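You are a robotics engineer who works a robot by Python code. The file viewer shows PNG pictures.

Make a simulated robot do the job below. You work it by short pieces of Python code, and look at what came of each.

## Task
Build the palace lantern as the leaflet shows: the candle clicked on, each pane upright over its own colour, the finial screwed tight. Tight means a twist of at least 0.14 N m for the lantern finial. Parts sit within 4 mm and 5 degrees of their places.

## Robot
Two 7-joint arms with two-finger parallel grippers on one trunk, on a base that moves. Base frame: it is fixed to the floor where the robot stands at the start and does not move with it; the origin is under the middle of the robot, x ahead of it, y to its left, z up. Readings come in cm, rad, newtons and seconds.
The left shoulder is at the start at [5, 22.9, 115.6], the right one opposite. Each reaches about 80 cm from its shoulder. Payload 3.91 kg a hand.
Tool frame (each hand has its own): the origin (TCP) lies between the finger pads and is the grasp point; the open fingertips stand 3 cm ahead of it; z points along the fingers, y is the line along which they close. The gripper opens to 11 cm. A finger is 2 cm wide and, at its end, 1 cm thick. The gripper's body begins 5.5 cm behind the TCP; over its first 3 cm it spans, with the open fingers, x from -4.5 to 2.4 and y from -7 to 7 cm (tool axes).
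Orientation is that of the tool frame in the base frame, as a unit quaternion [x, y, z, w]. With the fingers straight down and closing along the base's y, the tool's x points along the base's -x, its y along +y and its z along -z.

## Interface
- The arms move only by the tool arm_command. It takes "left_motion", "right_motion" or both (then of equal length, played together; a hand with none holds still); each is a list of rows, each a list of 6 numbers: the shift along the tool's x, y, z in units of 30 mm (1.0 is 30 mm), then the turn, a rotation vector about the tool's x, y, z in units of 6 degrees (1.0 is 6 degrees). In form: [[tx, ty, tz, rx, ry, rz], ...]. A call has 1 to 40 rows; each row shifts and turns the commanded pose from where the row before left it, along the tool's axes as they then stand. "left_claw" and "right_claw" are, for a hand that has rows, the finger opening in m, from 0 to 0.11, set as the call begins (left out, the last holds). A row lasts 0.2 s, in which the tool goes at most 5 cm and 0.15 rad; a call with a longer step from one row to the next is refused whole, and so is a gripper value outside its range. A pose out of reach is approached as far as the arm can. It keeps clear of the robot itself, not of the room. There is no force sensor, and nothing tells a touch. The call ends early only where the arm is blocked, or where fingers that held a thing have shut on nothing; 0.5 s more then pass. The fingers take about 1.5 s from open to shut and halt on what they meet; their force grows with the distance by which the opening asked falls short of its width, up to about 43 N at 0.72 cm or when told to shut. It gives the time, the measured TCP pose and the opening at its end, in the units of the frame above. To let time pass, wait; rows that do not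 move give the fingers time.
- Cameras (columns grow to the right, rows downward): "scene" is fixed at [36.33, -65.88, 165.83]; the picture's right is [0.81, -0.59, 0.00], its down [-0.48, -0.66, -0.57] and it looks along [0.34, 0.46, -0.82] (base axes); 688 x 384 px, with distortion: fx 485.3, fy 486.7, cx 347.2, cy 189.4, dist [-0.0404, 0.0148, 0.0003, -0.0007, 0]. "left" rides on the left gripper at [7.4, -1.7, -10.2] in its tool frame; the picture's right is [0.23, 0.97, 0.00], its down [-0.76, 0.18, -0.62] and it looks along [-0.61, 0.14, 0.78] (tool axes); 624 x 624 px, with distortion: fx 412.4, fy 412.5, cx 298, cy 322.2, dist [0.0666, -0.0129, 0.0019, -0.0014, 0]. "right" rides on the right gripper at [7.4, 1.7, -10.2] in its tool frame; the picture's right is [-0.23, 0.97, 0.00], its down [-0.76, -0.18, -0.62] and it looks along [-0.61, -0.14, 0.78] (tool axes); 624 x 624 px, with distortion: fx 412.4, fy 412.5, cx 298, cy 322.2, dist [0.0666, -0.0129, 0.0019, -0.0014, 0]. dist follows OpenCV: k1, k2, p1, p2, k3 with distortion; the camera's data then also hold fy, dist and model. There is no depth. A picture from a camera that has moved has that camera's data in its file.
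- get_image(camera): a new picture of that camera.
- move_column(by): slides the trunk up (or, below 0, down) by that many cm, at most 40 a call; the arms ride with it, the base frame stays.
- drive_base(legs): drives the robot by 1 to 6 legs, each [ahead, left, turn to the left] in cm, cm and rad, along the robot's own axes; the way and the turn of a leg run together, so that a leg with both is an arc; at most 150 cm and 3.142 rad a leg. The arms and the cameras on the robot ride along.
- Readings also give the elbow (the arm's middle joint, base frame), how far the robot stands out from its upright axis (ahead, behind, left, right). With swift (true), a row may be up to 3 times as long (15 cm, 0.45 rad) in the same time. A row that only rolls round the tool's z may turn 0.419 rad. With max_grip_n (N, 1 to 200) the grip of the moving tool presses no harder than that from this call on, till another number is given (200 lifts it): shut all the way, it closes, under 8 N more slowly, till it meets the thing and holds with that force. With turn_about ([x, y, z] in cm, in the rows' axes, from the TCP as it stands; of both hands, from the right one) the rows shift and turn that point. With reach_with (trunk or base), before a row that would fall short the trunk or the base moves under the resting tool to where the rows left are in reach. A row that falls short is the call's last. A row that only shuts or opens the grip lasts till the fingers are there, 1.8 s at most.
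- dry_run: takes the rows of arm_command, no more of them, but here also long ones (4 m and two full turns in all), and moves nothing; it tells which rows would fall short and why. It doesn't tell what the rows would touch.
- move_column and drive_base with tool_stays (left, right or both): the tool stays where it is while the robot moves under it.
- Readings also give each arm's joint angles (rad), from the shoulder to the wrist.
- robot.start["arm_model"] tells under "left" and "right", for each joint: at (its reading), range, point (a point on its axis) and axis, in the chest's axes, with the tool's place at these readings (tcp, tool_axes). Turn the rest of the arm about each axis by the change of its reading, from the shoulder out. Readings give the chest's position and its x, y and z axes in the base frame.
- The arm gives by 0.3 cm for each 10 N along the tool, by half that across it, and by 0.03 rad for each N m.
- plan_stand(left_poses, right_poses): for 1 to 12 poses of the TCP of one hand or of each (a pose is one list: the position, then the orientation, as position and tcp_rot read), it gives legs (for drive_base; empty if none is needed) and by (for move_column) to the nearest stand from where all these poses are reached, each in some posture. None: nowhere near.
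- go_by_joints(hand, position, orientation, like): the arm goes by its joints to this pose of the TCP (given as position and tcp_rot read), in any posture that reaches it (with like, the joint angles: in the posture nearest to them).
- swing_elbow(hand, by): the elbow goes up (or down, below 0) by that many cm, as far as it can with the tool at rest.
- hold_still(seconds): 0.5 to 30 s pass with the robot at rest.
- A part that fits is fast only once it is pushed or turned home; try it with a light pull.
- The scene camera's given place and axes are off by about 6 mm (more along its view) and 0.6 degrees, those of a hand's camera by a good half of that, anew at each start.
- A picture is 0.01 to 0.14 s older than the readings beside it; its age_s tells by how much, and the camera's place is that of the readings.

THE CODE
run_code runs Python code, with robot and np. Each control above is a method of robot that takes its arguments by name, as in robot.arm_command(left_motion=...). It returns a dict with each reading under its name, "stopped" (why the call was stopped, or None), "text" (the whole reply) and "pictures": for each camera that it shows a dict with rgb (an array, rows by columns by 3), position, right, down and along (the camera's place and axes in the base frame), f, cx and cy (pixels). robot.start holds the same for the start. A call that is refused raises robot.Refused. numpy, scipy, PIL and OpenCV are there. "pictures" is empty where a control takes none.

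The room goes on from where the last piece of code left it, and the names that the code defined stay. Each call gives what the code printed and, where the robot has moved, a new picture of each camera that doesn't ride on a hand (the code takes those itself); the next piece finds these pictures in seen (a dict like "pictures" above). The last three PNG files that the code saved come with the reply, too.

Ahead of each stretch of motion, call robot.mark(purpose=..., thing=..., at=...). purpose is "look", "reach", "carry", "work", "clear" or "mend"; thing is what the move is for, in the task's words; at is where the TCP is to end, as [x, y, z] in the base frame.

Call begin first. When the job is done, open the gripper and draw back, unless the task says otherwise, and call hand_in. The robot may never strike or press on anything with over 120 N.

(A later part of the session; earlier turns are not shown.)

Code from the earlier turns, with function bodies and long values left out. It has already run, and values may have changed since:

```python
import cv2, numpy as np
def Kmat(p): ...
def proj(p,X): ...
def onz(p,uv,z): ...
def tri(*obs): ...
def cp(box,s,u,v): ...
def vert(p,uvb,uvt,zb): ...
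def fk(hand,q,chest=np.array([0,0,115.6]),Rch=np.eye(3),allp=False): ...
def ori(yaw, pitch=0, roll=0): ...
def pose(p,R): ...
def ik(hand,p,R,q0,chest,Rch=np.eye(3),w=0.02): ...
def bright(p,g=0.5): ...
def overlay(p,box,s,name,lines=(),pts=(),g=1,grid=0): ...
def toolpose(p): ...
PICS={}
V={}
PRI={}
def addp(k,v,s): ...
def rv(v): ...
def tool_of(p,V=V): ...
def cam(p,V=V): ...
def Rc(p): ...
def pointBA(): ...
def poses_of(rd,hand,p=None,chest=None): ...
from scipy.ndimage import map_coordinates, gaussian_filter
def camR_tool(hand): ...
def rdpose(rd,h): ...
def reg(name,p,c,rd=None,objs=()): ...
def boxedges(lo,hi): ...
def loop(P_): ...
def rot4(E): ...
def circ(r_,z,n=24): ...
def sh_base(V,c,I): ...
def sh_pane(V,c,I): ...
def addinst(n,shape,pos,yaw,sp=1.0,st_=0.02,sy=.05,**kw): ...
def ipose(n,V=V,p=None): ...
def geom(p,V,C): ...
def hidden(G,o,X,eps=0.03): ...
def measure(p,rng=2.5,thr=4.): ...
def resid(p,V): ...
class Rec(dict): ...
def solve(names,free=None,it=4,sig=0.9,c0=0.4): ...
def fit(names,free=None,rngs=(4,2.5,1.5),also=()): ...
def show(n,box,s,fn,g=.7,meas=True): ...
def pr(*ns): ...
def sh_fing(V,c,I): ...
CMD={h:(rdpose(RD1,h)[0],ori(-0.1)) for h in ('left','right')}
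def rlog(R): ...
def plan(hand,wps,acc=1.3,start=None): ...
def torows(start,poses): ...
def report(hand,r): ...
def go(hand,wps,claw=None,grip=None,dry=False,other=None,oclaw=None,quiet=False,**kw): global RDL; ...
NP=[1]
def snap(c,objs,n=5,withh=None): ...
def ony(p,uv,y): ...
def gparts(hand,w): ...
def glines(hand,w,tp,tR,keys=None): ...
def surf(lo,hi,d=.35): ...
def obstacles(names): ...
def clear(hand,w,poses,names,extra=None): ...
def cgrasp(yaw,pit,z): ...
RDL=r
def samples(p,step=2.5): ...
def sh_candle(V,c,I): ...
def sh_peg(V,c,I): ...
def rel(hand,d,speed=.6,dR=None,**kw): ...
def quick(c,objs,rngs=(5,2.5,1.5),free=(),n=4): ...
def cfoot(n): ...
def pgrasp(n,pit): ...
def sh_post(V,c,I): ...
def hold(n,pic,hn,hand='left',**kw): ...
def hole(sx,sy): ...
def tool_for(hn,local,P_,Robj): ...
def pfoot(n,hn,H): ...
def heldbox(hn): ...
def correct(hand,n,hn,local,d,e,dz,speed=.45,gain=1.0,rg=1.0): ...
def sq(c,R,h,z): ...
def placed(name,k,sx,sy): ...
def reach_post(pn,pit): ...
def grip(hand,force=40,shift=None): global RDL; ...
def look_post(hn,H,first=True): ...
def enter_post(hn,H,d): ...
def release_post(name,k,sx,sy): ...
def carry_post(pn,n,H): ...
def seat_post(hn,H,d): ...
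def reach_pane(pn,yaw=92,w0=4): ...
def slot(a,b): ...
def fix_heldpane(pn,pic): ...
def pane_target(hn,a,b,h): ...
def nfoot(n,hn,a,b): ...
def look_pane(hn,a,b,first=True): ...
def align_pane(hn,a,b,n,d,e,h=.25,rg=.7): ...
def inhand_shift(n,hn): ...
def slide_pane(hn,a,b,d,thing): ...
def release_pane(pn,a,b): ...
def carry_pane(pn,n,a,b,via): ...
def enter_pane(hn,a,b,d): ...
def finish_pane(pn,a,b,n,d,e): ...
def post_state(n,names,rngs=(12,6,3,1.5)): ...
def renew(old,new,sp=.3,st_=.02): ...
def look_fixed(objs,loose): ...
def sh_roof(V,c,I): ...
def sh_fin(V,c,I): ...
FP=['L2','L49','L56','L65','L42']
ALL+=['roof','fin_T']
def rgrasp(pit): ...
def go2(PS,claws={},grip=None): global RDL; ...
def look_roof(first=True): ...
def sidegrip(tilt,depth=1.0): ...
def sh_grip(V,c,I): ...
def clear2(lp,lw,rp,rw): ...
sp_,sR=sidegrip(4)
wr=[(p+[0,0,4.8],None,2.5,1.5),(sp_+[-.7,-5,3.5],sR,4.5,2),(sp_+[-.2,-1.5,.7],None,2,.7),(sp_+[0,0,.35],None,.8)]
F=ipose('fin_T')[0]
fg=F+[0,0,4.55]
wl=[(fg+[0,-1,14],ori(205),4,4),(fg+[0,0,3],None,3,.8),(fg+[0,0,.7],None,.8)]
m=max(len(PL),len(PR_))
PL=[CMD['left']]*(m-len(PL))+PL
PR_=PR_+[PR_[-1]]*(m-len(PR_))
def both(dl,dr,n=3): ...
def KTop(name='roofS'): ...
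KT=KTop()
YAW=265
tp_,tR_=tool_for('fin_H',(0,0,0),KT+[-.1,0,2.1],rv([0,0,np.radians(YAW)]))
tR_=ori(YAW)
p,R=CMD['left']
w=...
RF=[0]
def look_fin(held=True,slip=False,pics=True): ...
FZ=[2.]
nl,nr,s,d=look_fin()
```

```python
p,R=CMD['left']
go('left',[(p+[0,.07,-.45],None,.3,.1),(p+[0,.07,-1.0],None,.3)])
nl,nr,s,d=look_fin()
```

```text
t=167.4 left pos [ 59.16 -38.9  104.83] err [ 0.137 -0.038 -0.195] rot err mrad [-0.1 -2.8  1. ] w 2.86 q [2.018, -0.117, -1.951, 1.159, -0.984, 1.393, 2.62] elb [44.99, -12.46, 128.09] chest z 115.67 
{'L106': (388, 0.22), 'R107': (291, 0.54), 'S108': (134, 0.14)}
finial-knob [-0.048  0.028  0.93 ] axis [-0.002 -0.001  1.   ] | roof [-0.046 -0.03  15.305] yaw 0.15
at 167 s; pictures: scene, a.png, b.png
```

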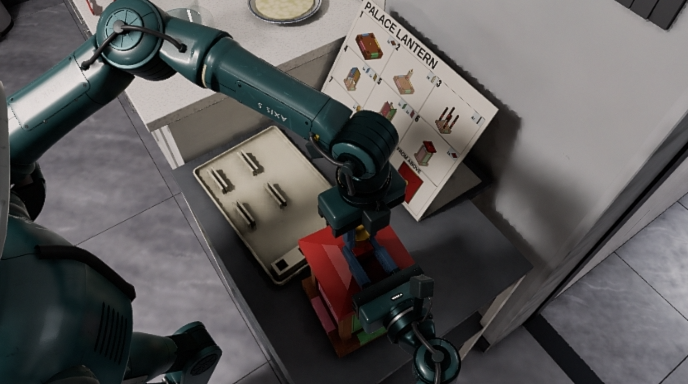

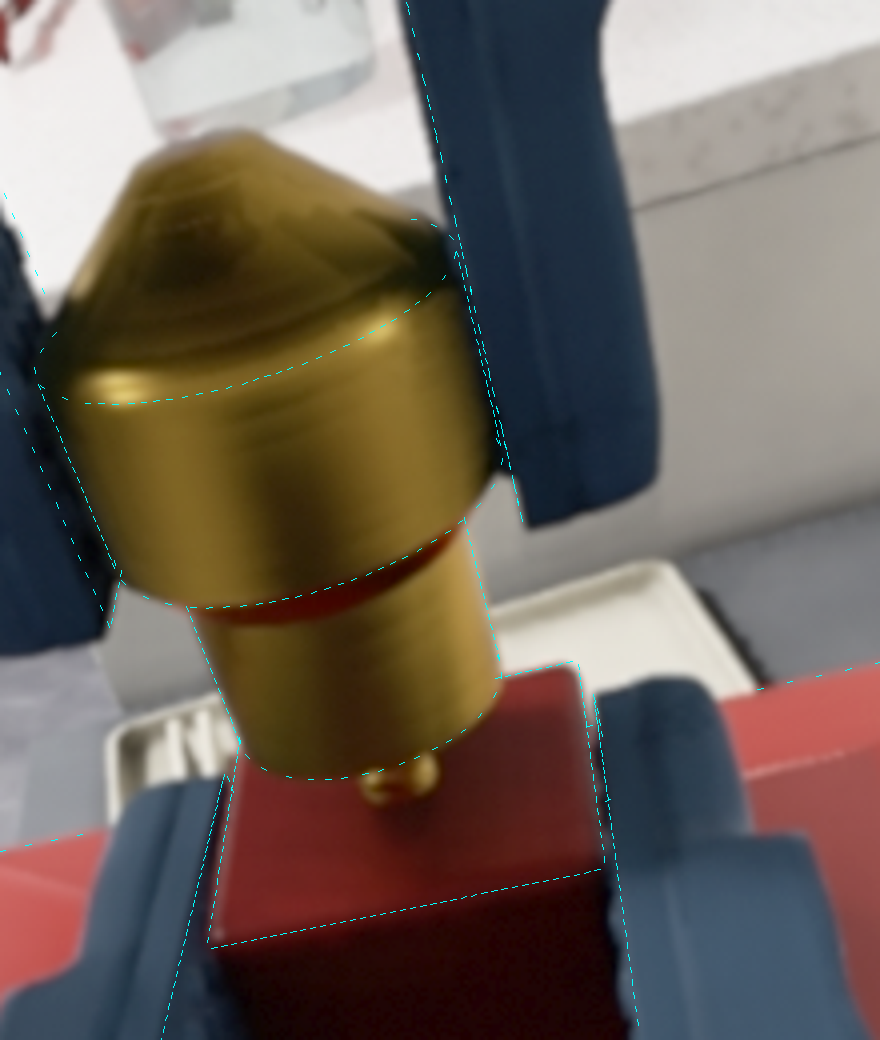

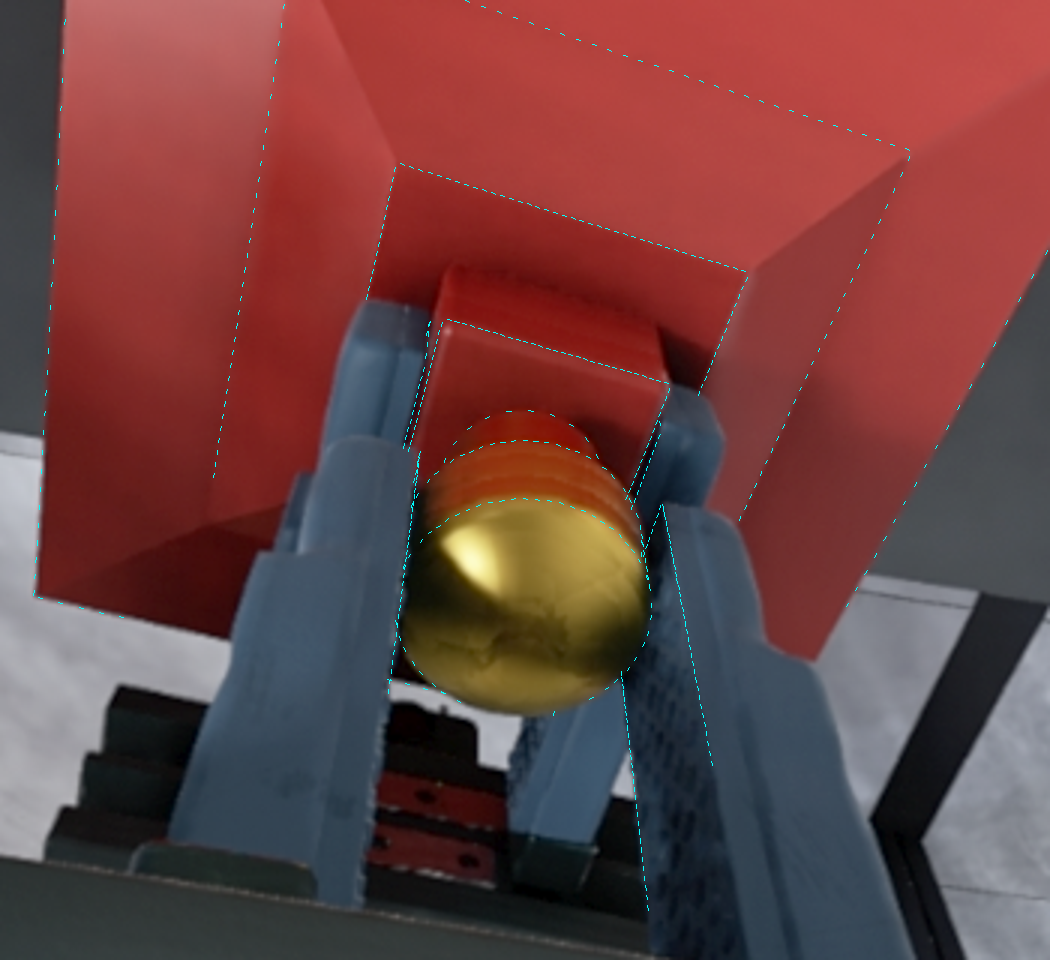

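```python
rel('left',(0.02,0,-.55),.25)
nl,nr,s,d=look_fin()
```

```text
t=168.2 left pos [ 59.05 -39.   104.47] err [ 0.007 -0.138 -0.005] rot err mrad [0. 0. 1.] w 2.86 q [2.011, -0.122, -1.955, 1.155, -0.988, 1.388, 2.62] elb [44.79, -12.62, 127.84] chest z 115.67 
{'L109': (394, 0.2), 'R110': (274, 0.57), 'S111': (125, 0.14)}
finial-knob [-0.008  0.01   0.525] axis [-0.002 -0.     1.   ] | roof [-0.118 -0.098 15.314] yaw 0.16
at 168 s; pictures: scene, a.png, b.png
```

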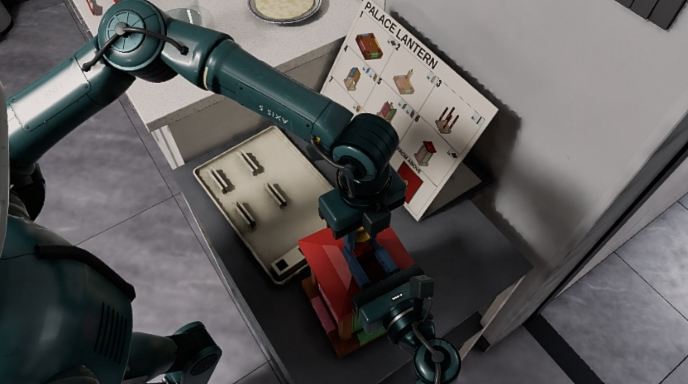

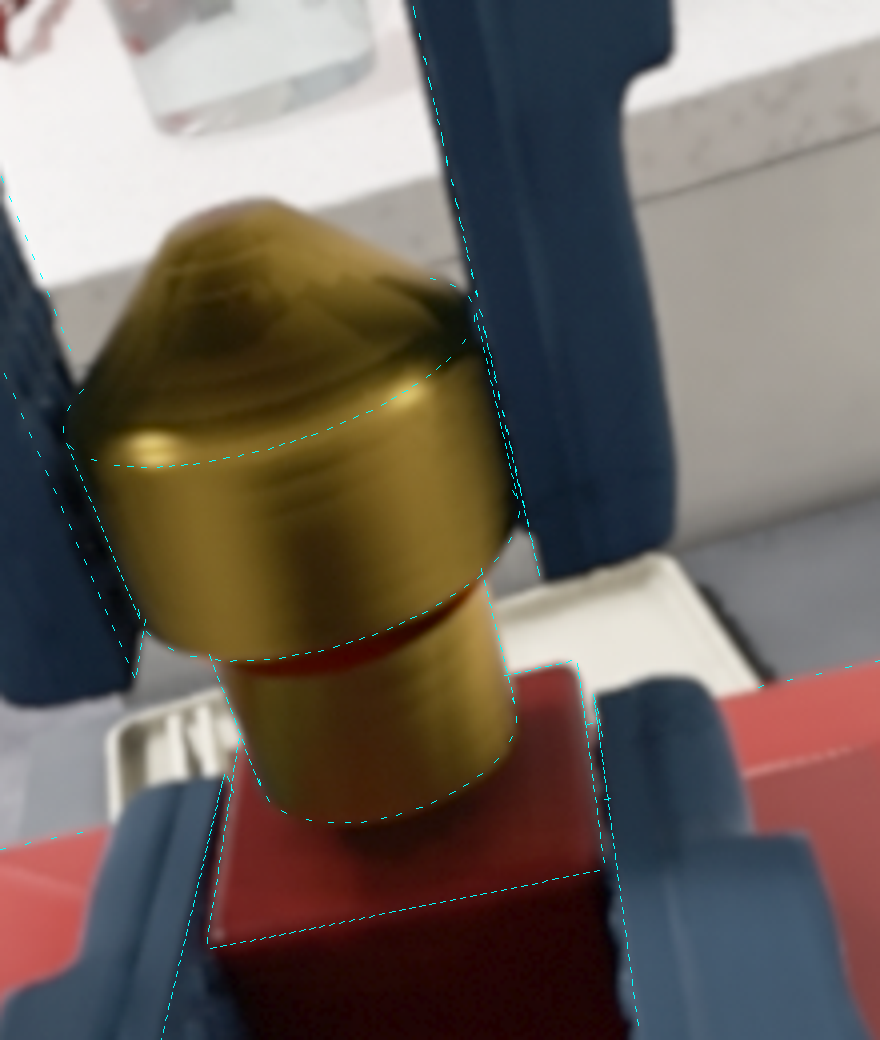

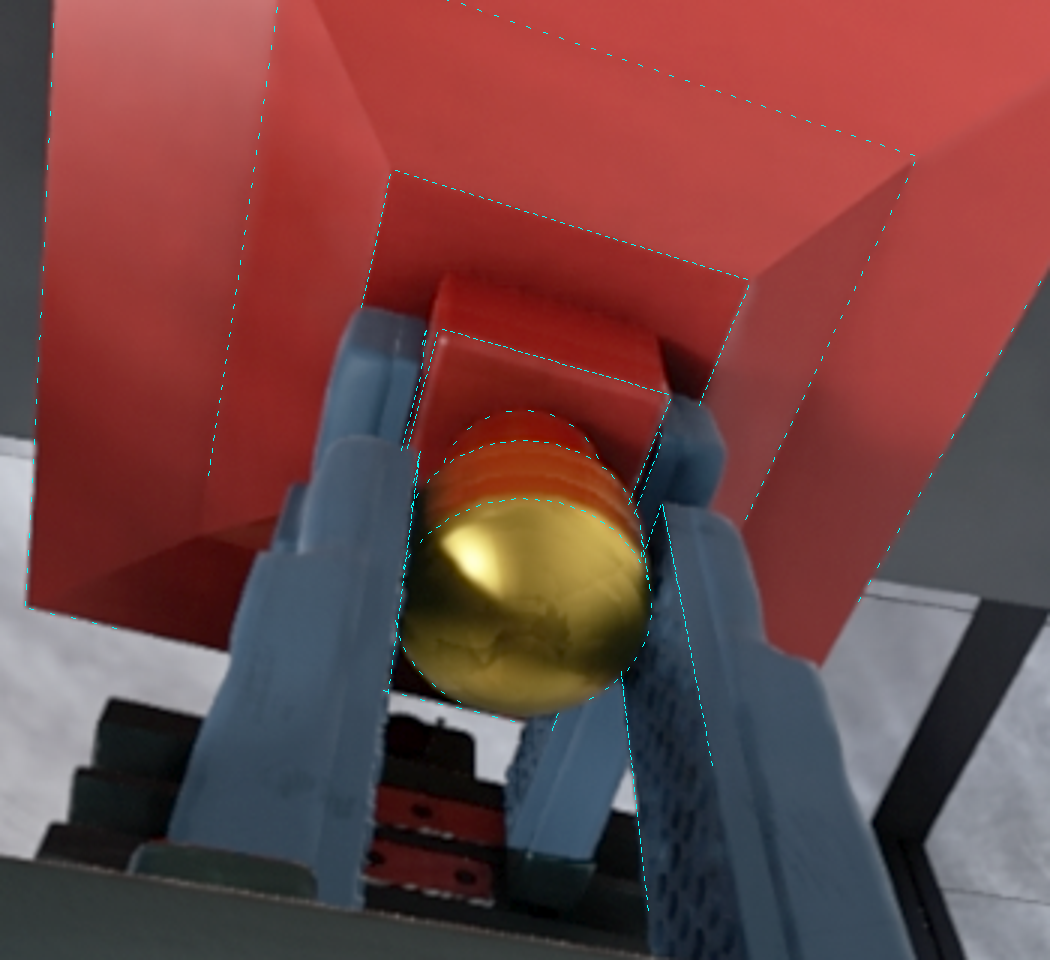

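```python
def roll_poses(deg,dz=0,vmax=.36,dxy=(0,0)):
    a=abs(np.radians(deg)); sg=np.sign(deg)
    if a<.45 or vmax<=.14:
        m=int(np.ceil(a/min(vmax,.14))); st=[a/m]*m; zs=[1/m]*m
    else:
        ramp=[.13,.25] if a>1.1 and vmax>.25 else [.13]; rest=a-2*sum(ramp); m=int(np.ceil(rest/vmax)); st=ramp+[rest/m]*m+ramp[::-1]; zs=[.6]+[0]*(len(st)-2)+[.4]
    p,R=CMD['left']; out=[]
    for x,z in zip(st,zs):
        p=p+z*np.r_[dxy,dz]; R=R@rv([0,0,sg*x]); out.append((p,R))
    return out
def roll(deg,dz=0,vmax=.36,claw=None,grip=None,dry=False,dxy=(0,0)):
    global RDL
    ps=roll_poses(deg,dz,vmax,dxy); rows=[[0.0 if abs(x)<1e-7 else x for x in r_] for r_ in torows(CMD['left'],ps)]
    if dry: print(robot.dry_run(left_motion=rows)['text']); return
    a=dict(left_motion=rows)
    if claw is not None: a['left_claw']=claw/100
    if grip: a['max_grip_n']=grip
    r=robot.arm_command(**a); RDL=r; CMD['left']=ps[-1]; report('left',r); report('right',r)
    if r['stopped']: print(r['text']); raise RuntimeError('stopped')
roll(305,-.17,dry=True)
robot.mark(purpose='work',thing='finial',at=(KT+[0,0,4.55]).tolist())
roll(305,-.17,vmax=.3,dxy=(.04,.05))
nl,nr,s,d=look_fin(slip=True)
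```

```text
every row is in reach
t=172.6 left pos [ 58.98 -38.87 104.42] err [-0.103 -0.058  0.115] rot err mrad [-3.2 -3.1  0.2] w 2.86 q [1.74, -0.068, -1.55, 1.161, -1.419, 1.644, -2.602] elb [47.66, -11.25, 121.09] chest z 115.61 
t=172.6 right pos [ 58.75 -41.1   98.67] err [-0.175 -0.328 -0.025] rot err mrad [-3.4  0.3 -0.2] w 3.19 q [0.716, 0.911, -0.92, 1.733, -0.592, 0.777, -1.496] elb [31.38, -76.56, 101.05] chest z 115.61 
{'L112': (351, 0.28), 'R113': (250, 0.57), 'S114': (126, 0.19)}
finial-knob [0.026 0.    0.444] axis [0.003 0.003 1.   ] | roof [-0.13  -0.049 15.315] yaw -0.07
fin_H [ 0.03   0.002 -4.543 -0.128  0.141  0.   ] +- [0.015 0.015 0.017 0.285 0.275 0.   ]
at 173 s; pictures: scene, a.png, b.png
```

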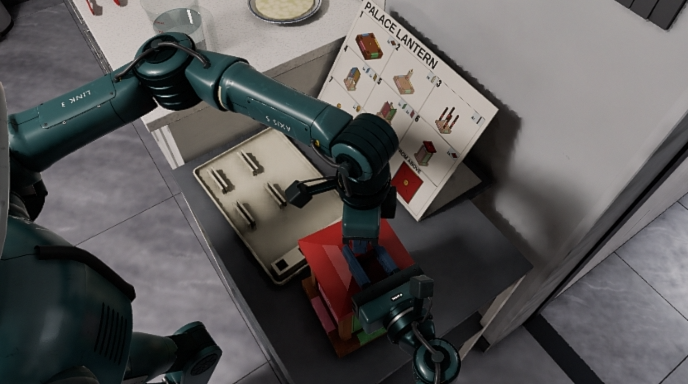

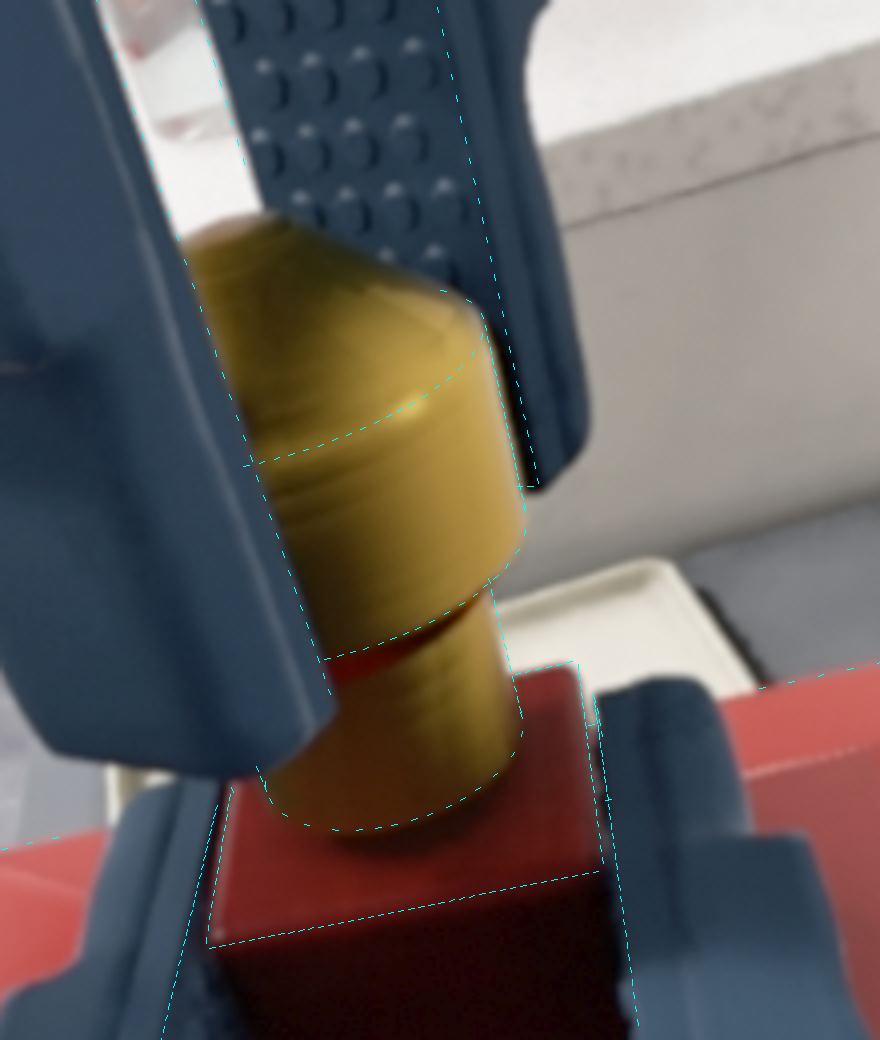

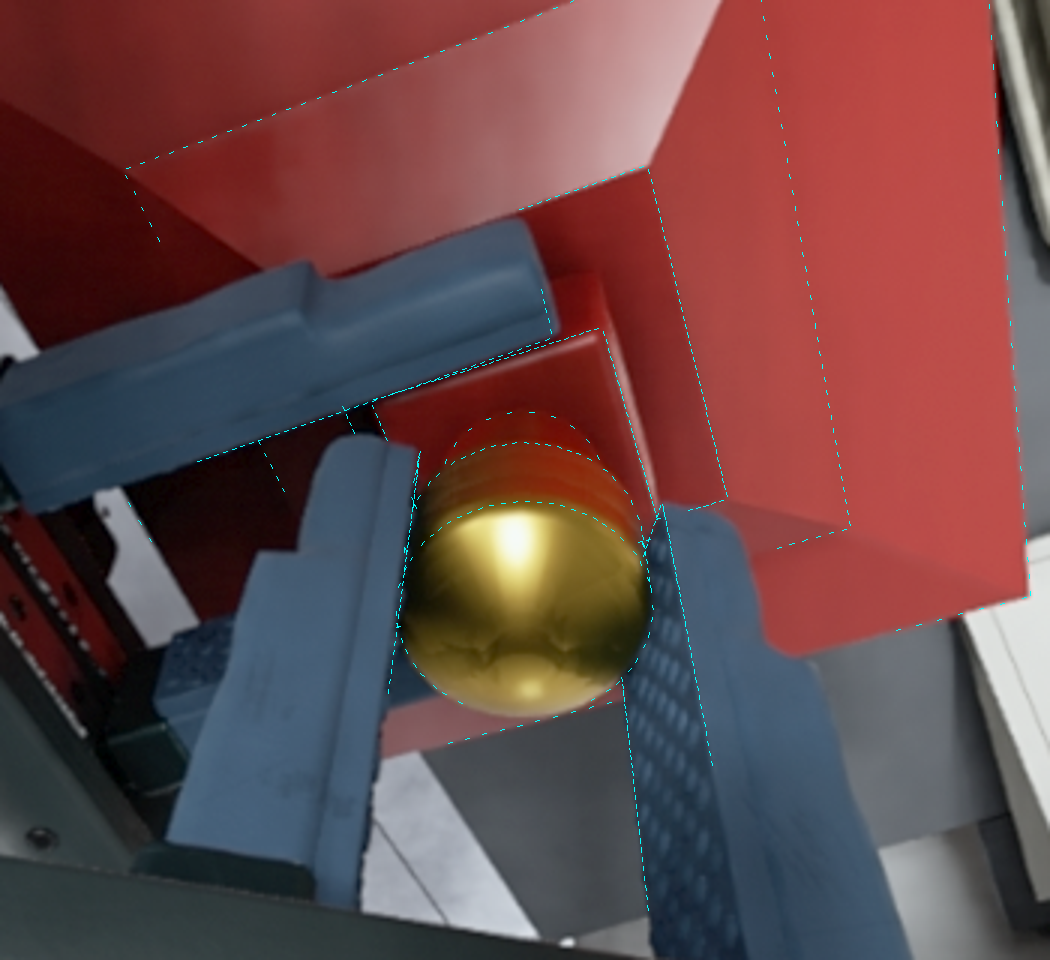

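```python
def claw_left(c,shift=(0,0,0),grip=None):
    global RDL
    p,R=CMD['left']; q=p+np.array(shift,float); ps=[(q,R)]*(2 if np.any(shift) else 1)
    a=dict(left_motion=[[0.0 if abs(x)<1e-7 else x for x in r_] for r_ in torows((p,R),ps)],left_claw=c/100)
    if grip: a['max_grip_n']=grip
    r=robot.arm_command(**a); CMD['left']=ps[-1]; RDL=r; report('left',r); return r
def rewind(deg,up):
    robot.mark(purpose='work',thing='finial',at=(KT+[0,0,4.55+FZ[0]]).tolist())
    claw_left(4.0,(0,0,up)); roll(-deg,0,vmax=.41)
    nl,nr,s,d=look_fin(held=False)
    off=tool_of(PICS[nl])[0]-ipose(f'fin_{RF[0]}')[0]-[0,0,4.54]; print('hand-finial',off); return off
off=rewind(318,.25)
```

```text
t=173.3 left pos [ 59.18 -38.93 104.24] err [ 0.097 -0.118 -0.315] rot err mrad [ 0.7  1.9 -2.3] w 3.97 q [1.74, -0.072, -1.55, 1.154, -1.419, 1.648, -2.606] elb [47.52, -11.28, 120.67] chest z 115.6 
t=177.1 left pos [ 59.2  -38.86 104.33] err [ 0.117 -0.048 -0.225] rot err mrad [1.3 1.5 3.3] w 3.97 q [2.026, -0.124, -1.981, 1.162, -0.96, 1.37, 2.843] elb [45.08, -12.67, 128.12] chest z 115.66 
t=177.1 right pos [ 58.76 -41.08  98.67] err [-0.165 -0.308 -0.025] rot err mrad [-1.4  0.2  1.7] w 3.19 q [0.716, 0.909, -0.918, 1.733, -0.592, 0.778, -1.499] elb [31.17, -76.34, 101.39] chest z 115.66 
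{'L115': (419, 0.28), 'R116': (289, 0.48), 'S117': (123, 0.15)}
finial-knob [0.001 0.002 0.425] axis [-0.     0.009  1.   ] | roof [-0.069 -0.029 15.306] yaw 0.13
hand-finial [-0.022  0.073 -0.013]
at 177 s; pictures: scene, a.png, b.png
```

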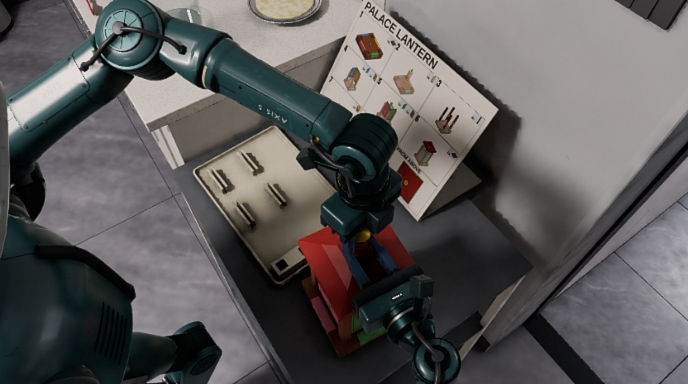

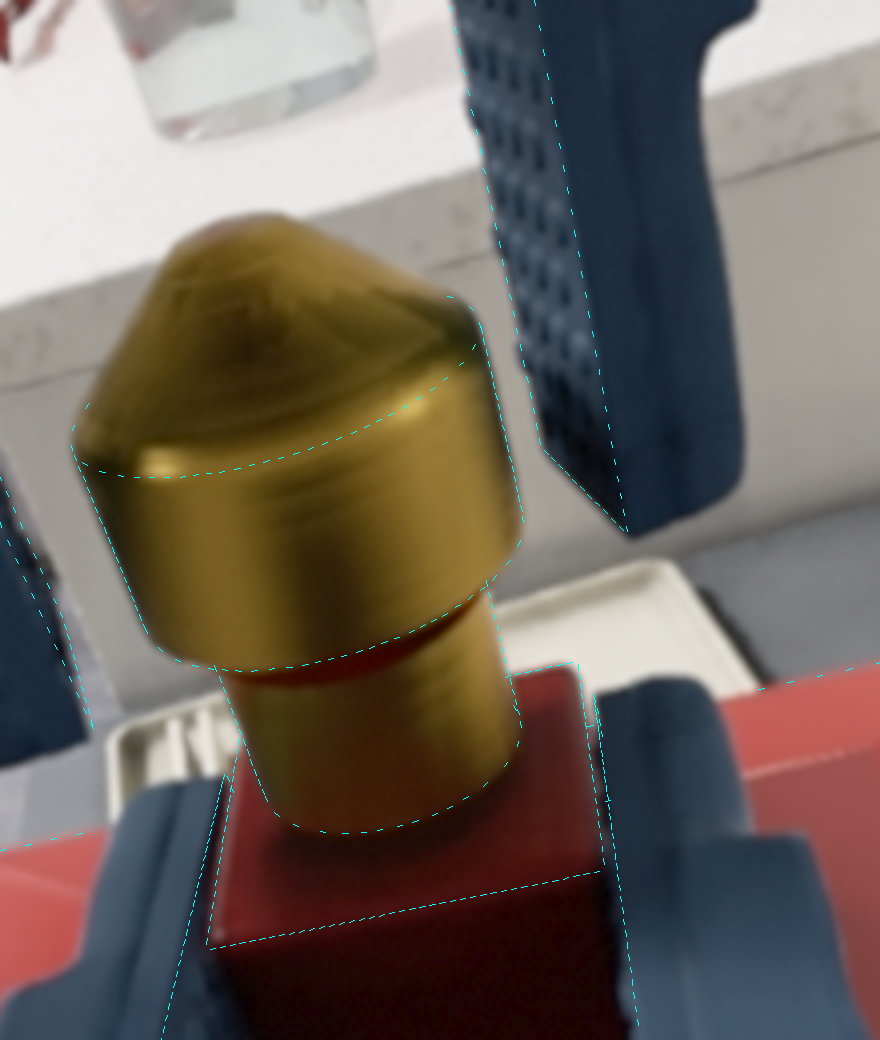

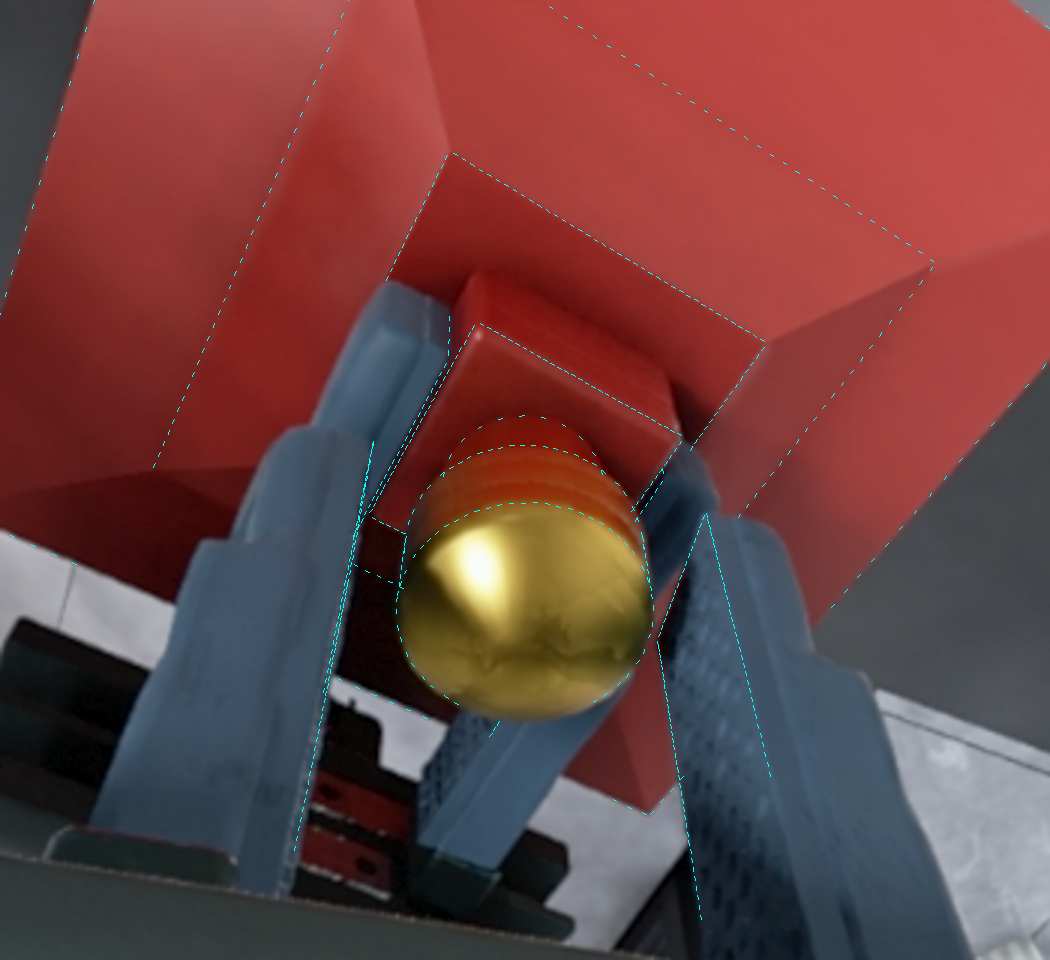

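```python
for k,s_ in (('x',.12),('y',.03),('z',.15)): PRI['fin_H.'+k]=(V['fin_H.'+k] if k=='z' else 0,s_)
def stroke(deg,dz,off,g=20):
    r=claw_left(0,grip=g); assert 2.7<r['left_gripper_width']<3.1
    roll(deg,dz,vmax=.36)
    return look_fin(slip=True)
nl,nr,s,d=stroke(330,-.22,off)
```

```text
t=178.3 left pos [ 59.08 -38.79 104.33] err [-0.003  0.022 -0.225] rot err mrad [1.3 1.5 4.8] w 2.89 q [2.025, -0.122, -1.981, 1.166, -0.962, 1.367, 2.845] elb [44.83, -12.95, 128.16] chest z 115.66 
t=182.2 left pos [ 59.16 -39.03 104.11] err [ 0.077 -0.218 -0.225] rot err mrad [-4.5 -0.  -3.6] w 2.89 q [1.74, -0.066, -1.559, 1.164, -1.415, 1.637, -2.815] elb [47.63, -11.3, 120.86] chest z 115.68 
t=182.2 right pos [ 58.78 -41.08  98.67] err [-0.145 -0.308 -0.025] rot err mrad [-2.4 -0.9 -5.1] w 3.19 q [0.714, 0.909, -0.918, 1.733, -0.592, 0.777, -1.499] elb [31.17, -76.34, 101.39] chest z 115.68 
{'L118': (384, 0.28), 'R119': (253, 0.44), 'S120': (124, 0.14)}
finial-knob [ 0.03  -0.019  0.229] axis [0.002 0.002 1.   ] | roof [-0.06  -0.091 15.306] yaw 0.02
fin_H [ 0.077 -0.003 -4.531 -0.076  0.033  0.   ] +- [0.016 0.012 0.018 0.245 0.263 0.   ]
at 182 s; pictures: scene, a.png, b.png
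```

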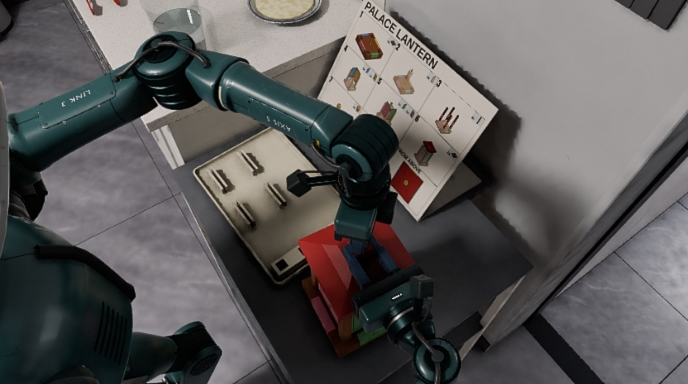

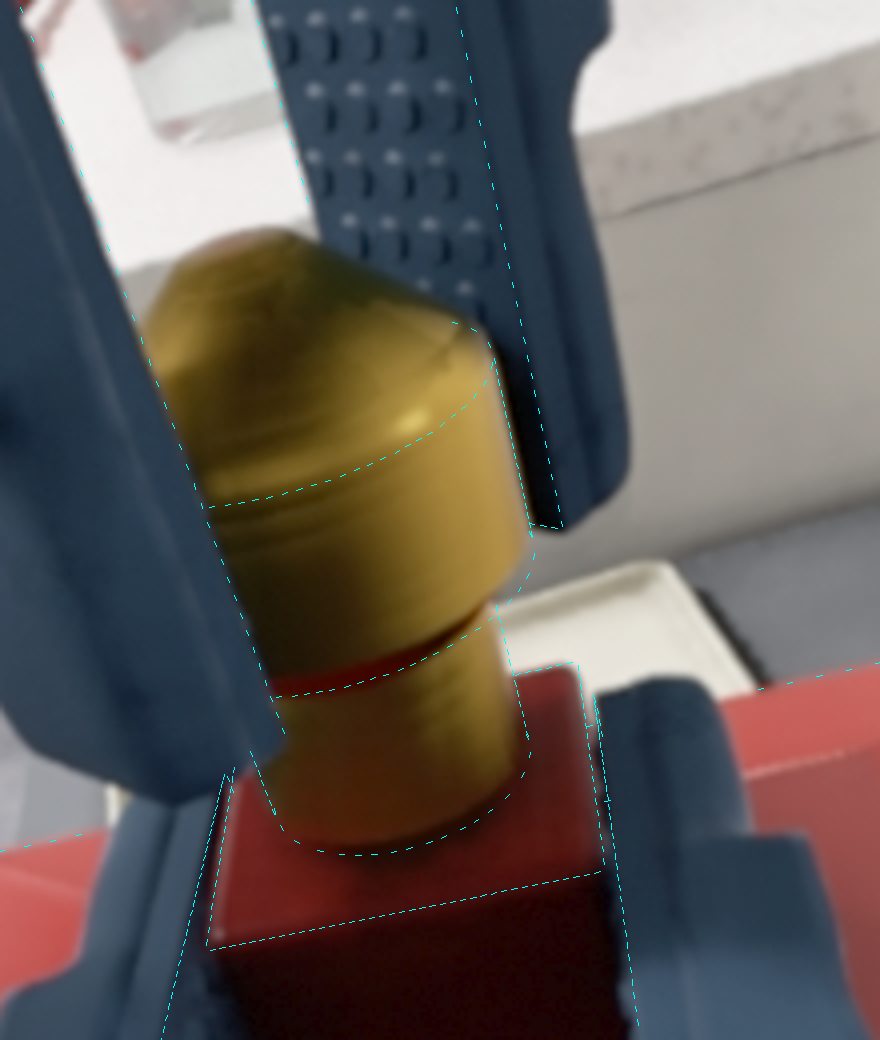

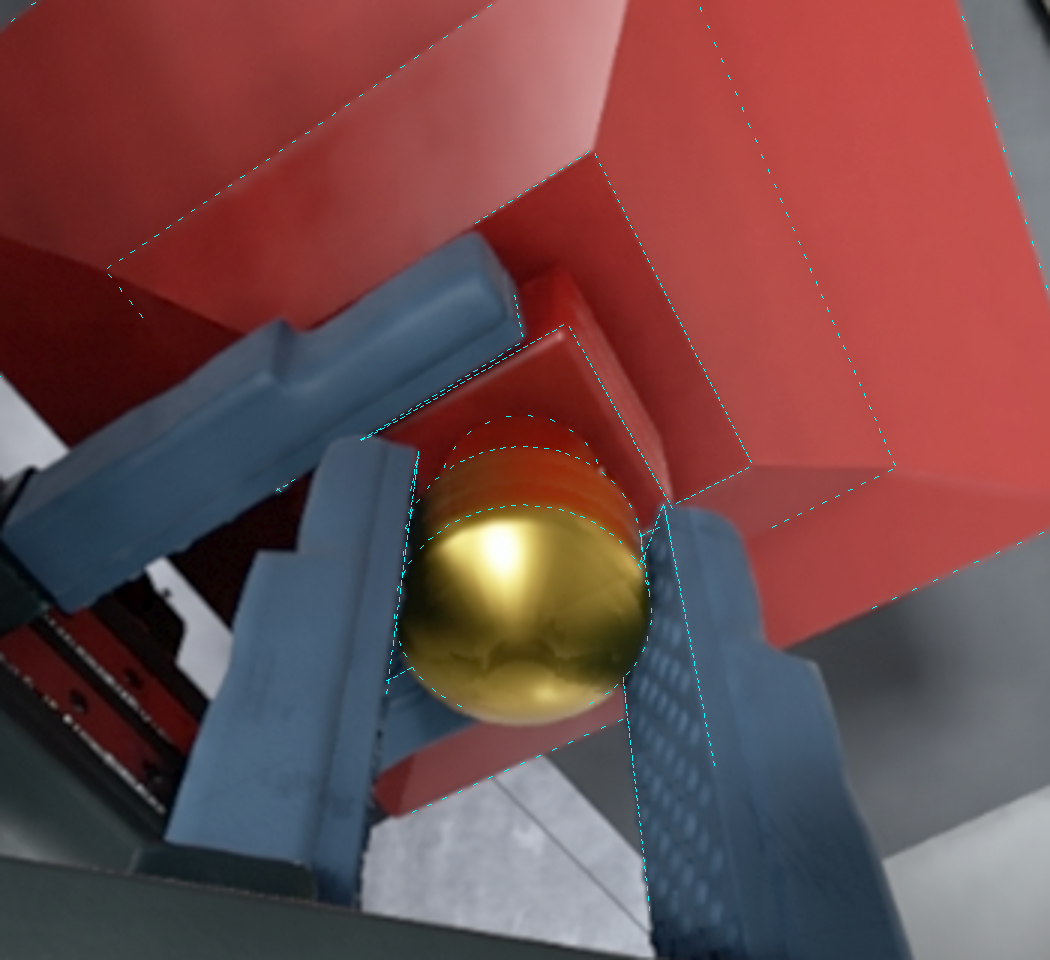

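```python
def height(nr,z0):
    p=PICS[nr]; rn=[o for o in p['objs'] if o.startswith('roof')][0]; keep=p['objs']
    p['objs']=[rn]; p['mask']=[(190,100,315,285)]; fit([nr],free=lambda k:k.startswith(nr+'.'),rngs=(2,1.5)); p['mask']=[]
    addinst('fin_tmp',sh_fin,KTop(rn)+[0,0,z0],0,sp=.3,st_=0,sy=0); p['objs']=[rn,'fin_tmp']
    fit([nr],free=lambda k:k=='fin_tmp.z',rngs=(5,3,1.5)); p['objs']=keep; measure(p,1.5)
    g=p['rgb'].astype(float); col=g[100:135,243:253,2].mean(1); dg=np.diff(gaussian_filter(col,1)); j=dg.argmin(); tip=100.5+j+.5*(dg[j-1]-dg[j+1])/(dg[j-1]-2*dg[j]+dg[j+1])
    h=V['fin_tmp.z']-KTop(rn)[2]; print(nr,'height',round(h,3),'tip row',round(tip,2)); return h
import io,contextlib
_fit=fit
def fit(*a,**k):
    with contextlib.redirect_stdout(io.StringIO()): _fit(*a,**k)
for k,z in (('R110',.52),('R113',.43),('R116',.43),('R119',.33)): FZ[0]=height(k,z)
off=rewind(330,.1); height('R'+str(NP[0]-1),FZ[0])
nl,nr,s,d=stroke(330,-.14,off); FZ[0]=height(nr,.22)
```

```text
R110 height 0.53 tip row 109.62
R113 height 0.389 tip row 113.78
R116 height 0.447 tip row 112.87
R119 height 0.296 tip row 116.34
t=182.9 left pos [ 59.16 -39.02 104.15] err [ 0.077 -0.208 -0.285] rot err mrad [-1.8  0.9 -3.6] w 3.98 q [1.742, -0.066, -1.557, 1.164, -1.414, 1.639, -2.815] elb [47.63, -11.3, 120.86] chest z 115.67 
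t=186.8 left pos [ 59.11 -38.8  104.22] err [ 0.027  0.012 -0.215] rot err mrad [2.6 3.  3.3] w 3.98 q [2.023, -0.126, -1.981, 1.157, -0.958, 1.372, 2.838] elb [44.69, -12.87, 128.15] chest z 115.64 
t=186.8 right pos [ 58.77 -41.1   98.67] err [-0.155 -0.328 -0.025] rot err mrad [-2.5 -0.9 -3.3] w 3.19 q [0.716, 0.909, -0.918, 1.733, -0.59, 0.778, -1.499] elb [31.39, -76.64, 100.81] chest z 115.64 
finial-knob [-0.005 -0.006  0.298] axis [0.002 0.003 1.   ] | roof [-0.08  -0.013 15.309] yaw 0.11
hand-finial [ 0.     0.075 -0.008]
R122 height 0.303 tip row 116.24
t=187.9 left pos [ 59.09 -38.97 104.13] err [ 0.007 -0.158 -0.305] rot err mrad [1.1 4.3 4.8] w 2.87 q [2.021, -0.124, -1.983, 1.159, -0.958, 1.37, 2.84] elb [45.13, -12.64, 128.08] chest z 115.64 
t=191.9 left pos [ 59.23 -38.91 104.23] err [ 0.147 -0.098 -0.065] rot err mrad [2.6 5.4 5.3] w 2.87 q [1.728, -0.07, -1.541, 1.159, -1.433, 1.653, -2.808] elb [47.42, -11.23, 120.42] chest z 115.55 
t=191.9 right pos [ 58.9  -40.96  98.72] err [-0.025 -0.188  0.025] rot err mrad [-1.4  0.1 -2.2] w 3.19 q [0.714, 0.911, -0.918, 1.731, -0.59, 0.778, -1.499] elb [31.34, -76.69, 101.09] chest z 115.55 
finial-knob [ 0.023 -0.005  0.199] axis [ 0.006 -0.002  1.   ] | roof [ 0.007 -0.056 15.333] yaw 0.1
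fin_H [ 0.158 -0.004 -4.512 -0.046 -0.067  0.   ] +- [0.016 0.012 0.017 0.244 0.254 0.   ]
R125 height 0.199 tip row 116.79
at 192 s; pictures: scene, a.png, b.png
```

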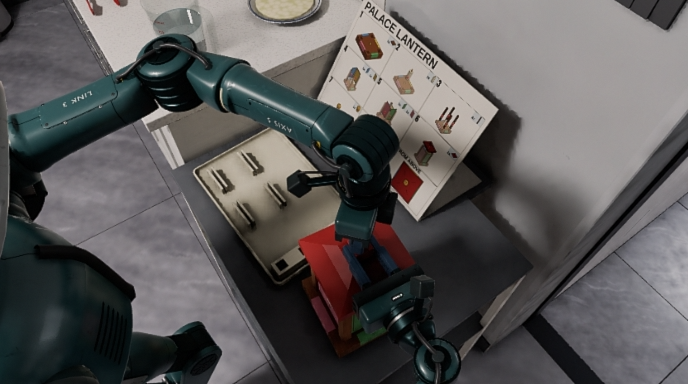

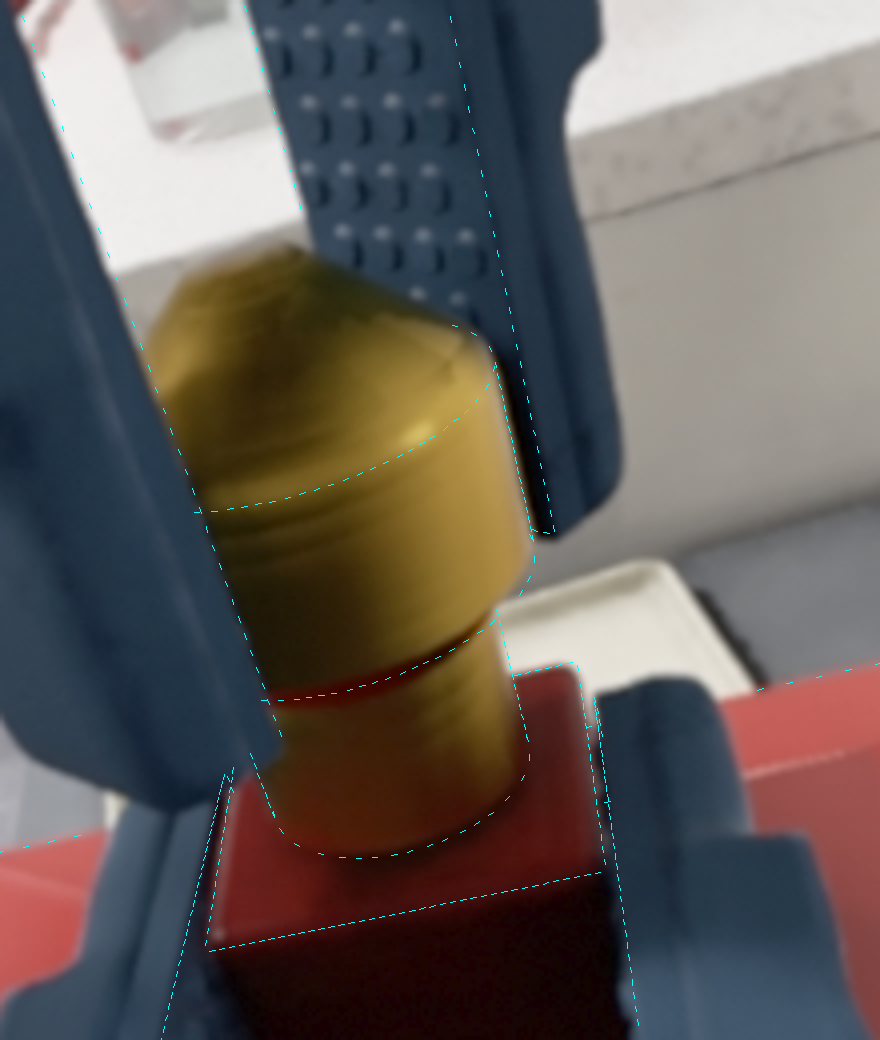

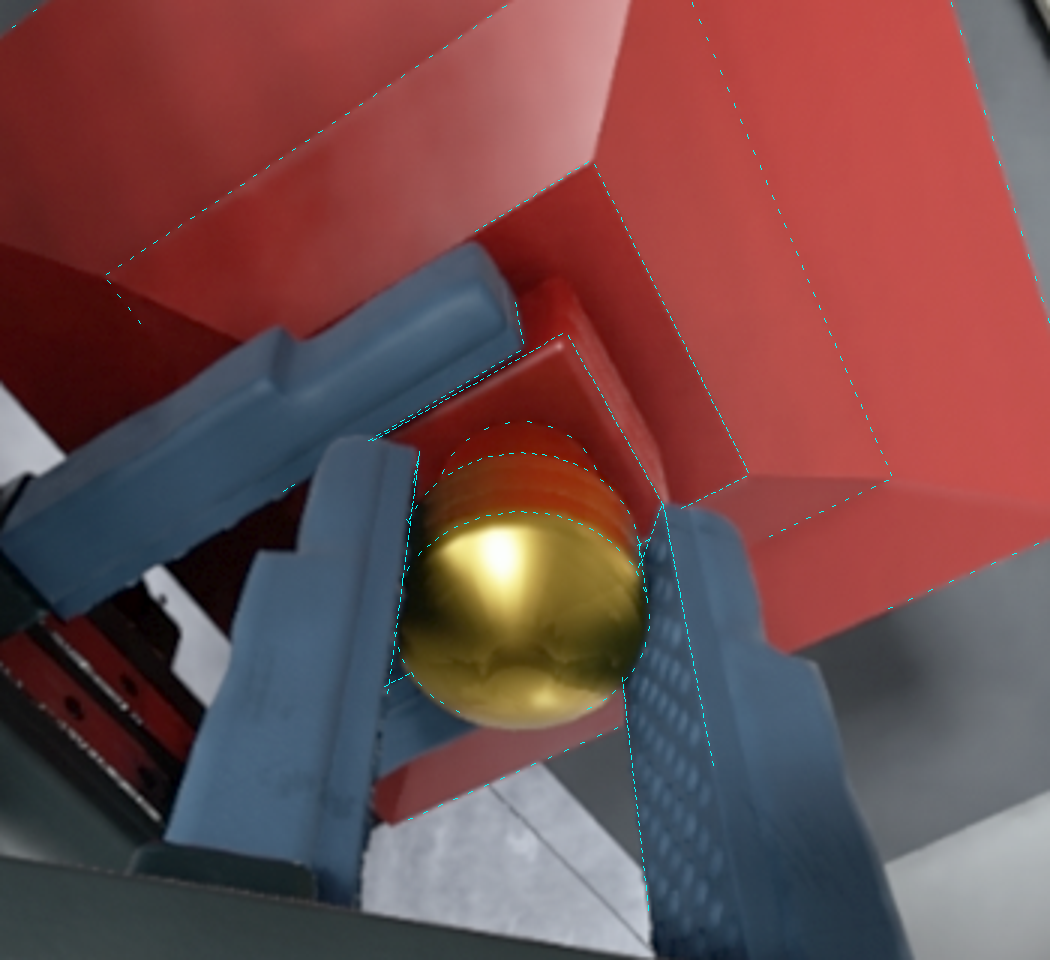

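```python
off=rewind(330,.05); FZ[0]=height('R'+str(NP[0]-1),FZ[0])
nl,nr,s,d=stroke(330,-.14,off); FZ[0]=height(nr,.08)
off=rewind(330,.03); nr0='R'+str(NP[0]-1); FZ[0]=height(nr0,FZ[0])
```

```text
t=192.6 left pos [ 59.22 -38.93 104.22] err [ 0.137 -0.118 -0.125] rot err mrad [0.9 1.8 0.8] w 3.99 q [1.728, -0.07, -1.541, 1.159, -1.433, 1.653, -2.81] elb [47.74, -11.45, 120.33] chest z 115.55 
t=196.4 left pos [ 59.24 -38.86 104.23] err [ 0.157 -0.048 -0.115] rot err mrad [0.  0.  4.8] w 3.99 q [2.016, -0.12, -1.972, 1.166, -0.976, 1.37, 2.848] elb [45.22, -12.71, 127.89] chest z 115.51 
t=196.4 right pos [ 58.85 -40.88  98.85] err [-0.075 -0.108  0.155] rot err mrad [-1.4  0.1 -2.2] w 3.19 q [0.716, 0.909, -0.918, 1.733, -0.59, 0.778, -1.499] elb [31.56, -76.56, 101.16] chest z 115.51 
finial-knob [ 0.016 -0.055  0.09 ] axis [-0.     0.005  1.   ] | roof [-0.041  0.006 15.353] yaw 0.32
hand-finial [0.007 0.167 0.072]
R128 height 0.08 tip row 117.5
t=197.6 left pos [ 59.23 -38.87 104.23] err [ 0.147 -0.058 -0.115] rot err mrad [ 3.  -2.6  6.1] w 2.85 q [2.016, -0.12, -1.972, 1.166, -0.976, 1.37, 2.85] elb [45.22, -12.71, 127.89] chest z 115.51 
t=201.6 left pos [ 59.26 -38.93 103.96] err [ 0.177 -0.118 -0.245] rot err mrad [2.7 0.9 2.6] w 2.85 q [1.728, -0.066, -1.545, 1.164, -1.431, 1.649, -2.806] elb [47.4, -11.24, 120.43] chest z 115.51 
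t=201.6 right pos [ 58.86 -40.9   98.85] err [-0.065 -0.128  0.155] rot err mrad [-0.4 -1.  -3.1] w 3.19 q [0.714, 0.911, -0.918, 1.733, -0.59, 0.777, -1.499] elb [31.06, -76.36, 101.09] chest z 115.51 
finial-knob [ 0.037 -0.026 -0.023] axis [ 0.003 -0.002  1.   ] | roof [-0.006 -0.013 15.326] yaw 0.02
fin_H [ 0.145 -0.004 -4.626 -0.018  0.049  0.   ] +- [0.019 0.014 0.02  0.267 0.284 0.   ]
R131 height 0.143 tip row 116.73
t=202.3 left pos [ 59.12 -38.93 103.99] err [ 0.037 -0.118 -0.245] rot err mrad [2.7 0.9 2.6] w 4.05 q [1.726, -0.066, -1.545, 1.166, -1.433, 1.648, -2.805] elb [47.81, -11.33, 120.54] chest z 115.5 
t=206.1 left pos [ 59.1  -38.76 103.95] err [ 0.017  0.052 -0.285] rot err mrad [ 1.5 -1.3  7.6] w 4.05 q [2.014, -0.12, -1.972, 1.166, -0.977, 1.37, 2.852] elb [45.25, -12.95, 127.92] chest z 115.52 
t=206.1 right pos [ 58.85 -40.89  98.85] err [-0.075 -0.118  0.155] rot err mrad [-1.4  0.1 -2.2] w 3.19 q [0.717, 0.911, -0.918, 1.735, -0.59, 0.778, -1.497] elb [31.42, -76.59, 100.93] chest z 115.52 
finial-knob [ 0.001 -0.019  0.115] axis [0.001 0.01  1.   ] | roof [-0.055  0.087 15.329] yaw 0.19
hand-finial [ 0.003  0.085 -0.071]
R134 height 0.151 tip row 116.75
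at 206 s; pictures: scene, a.png, b.png
```

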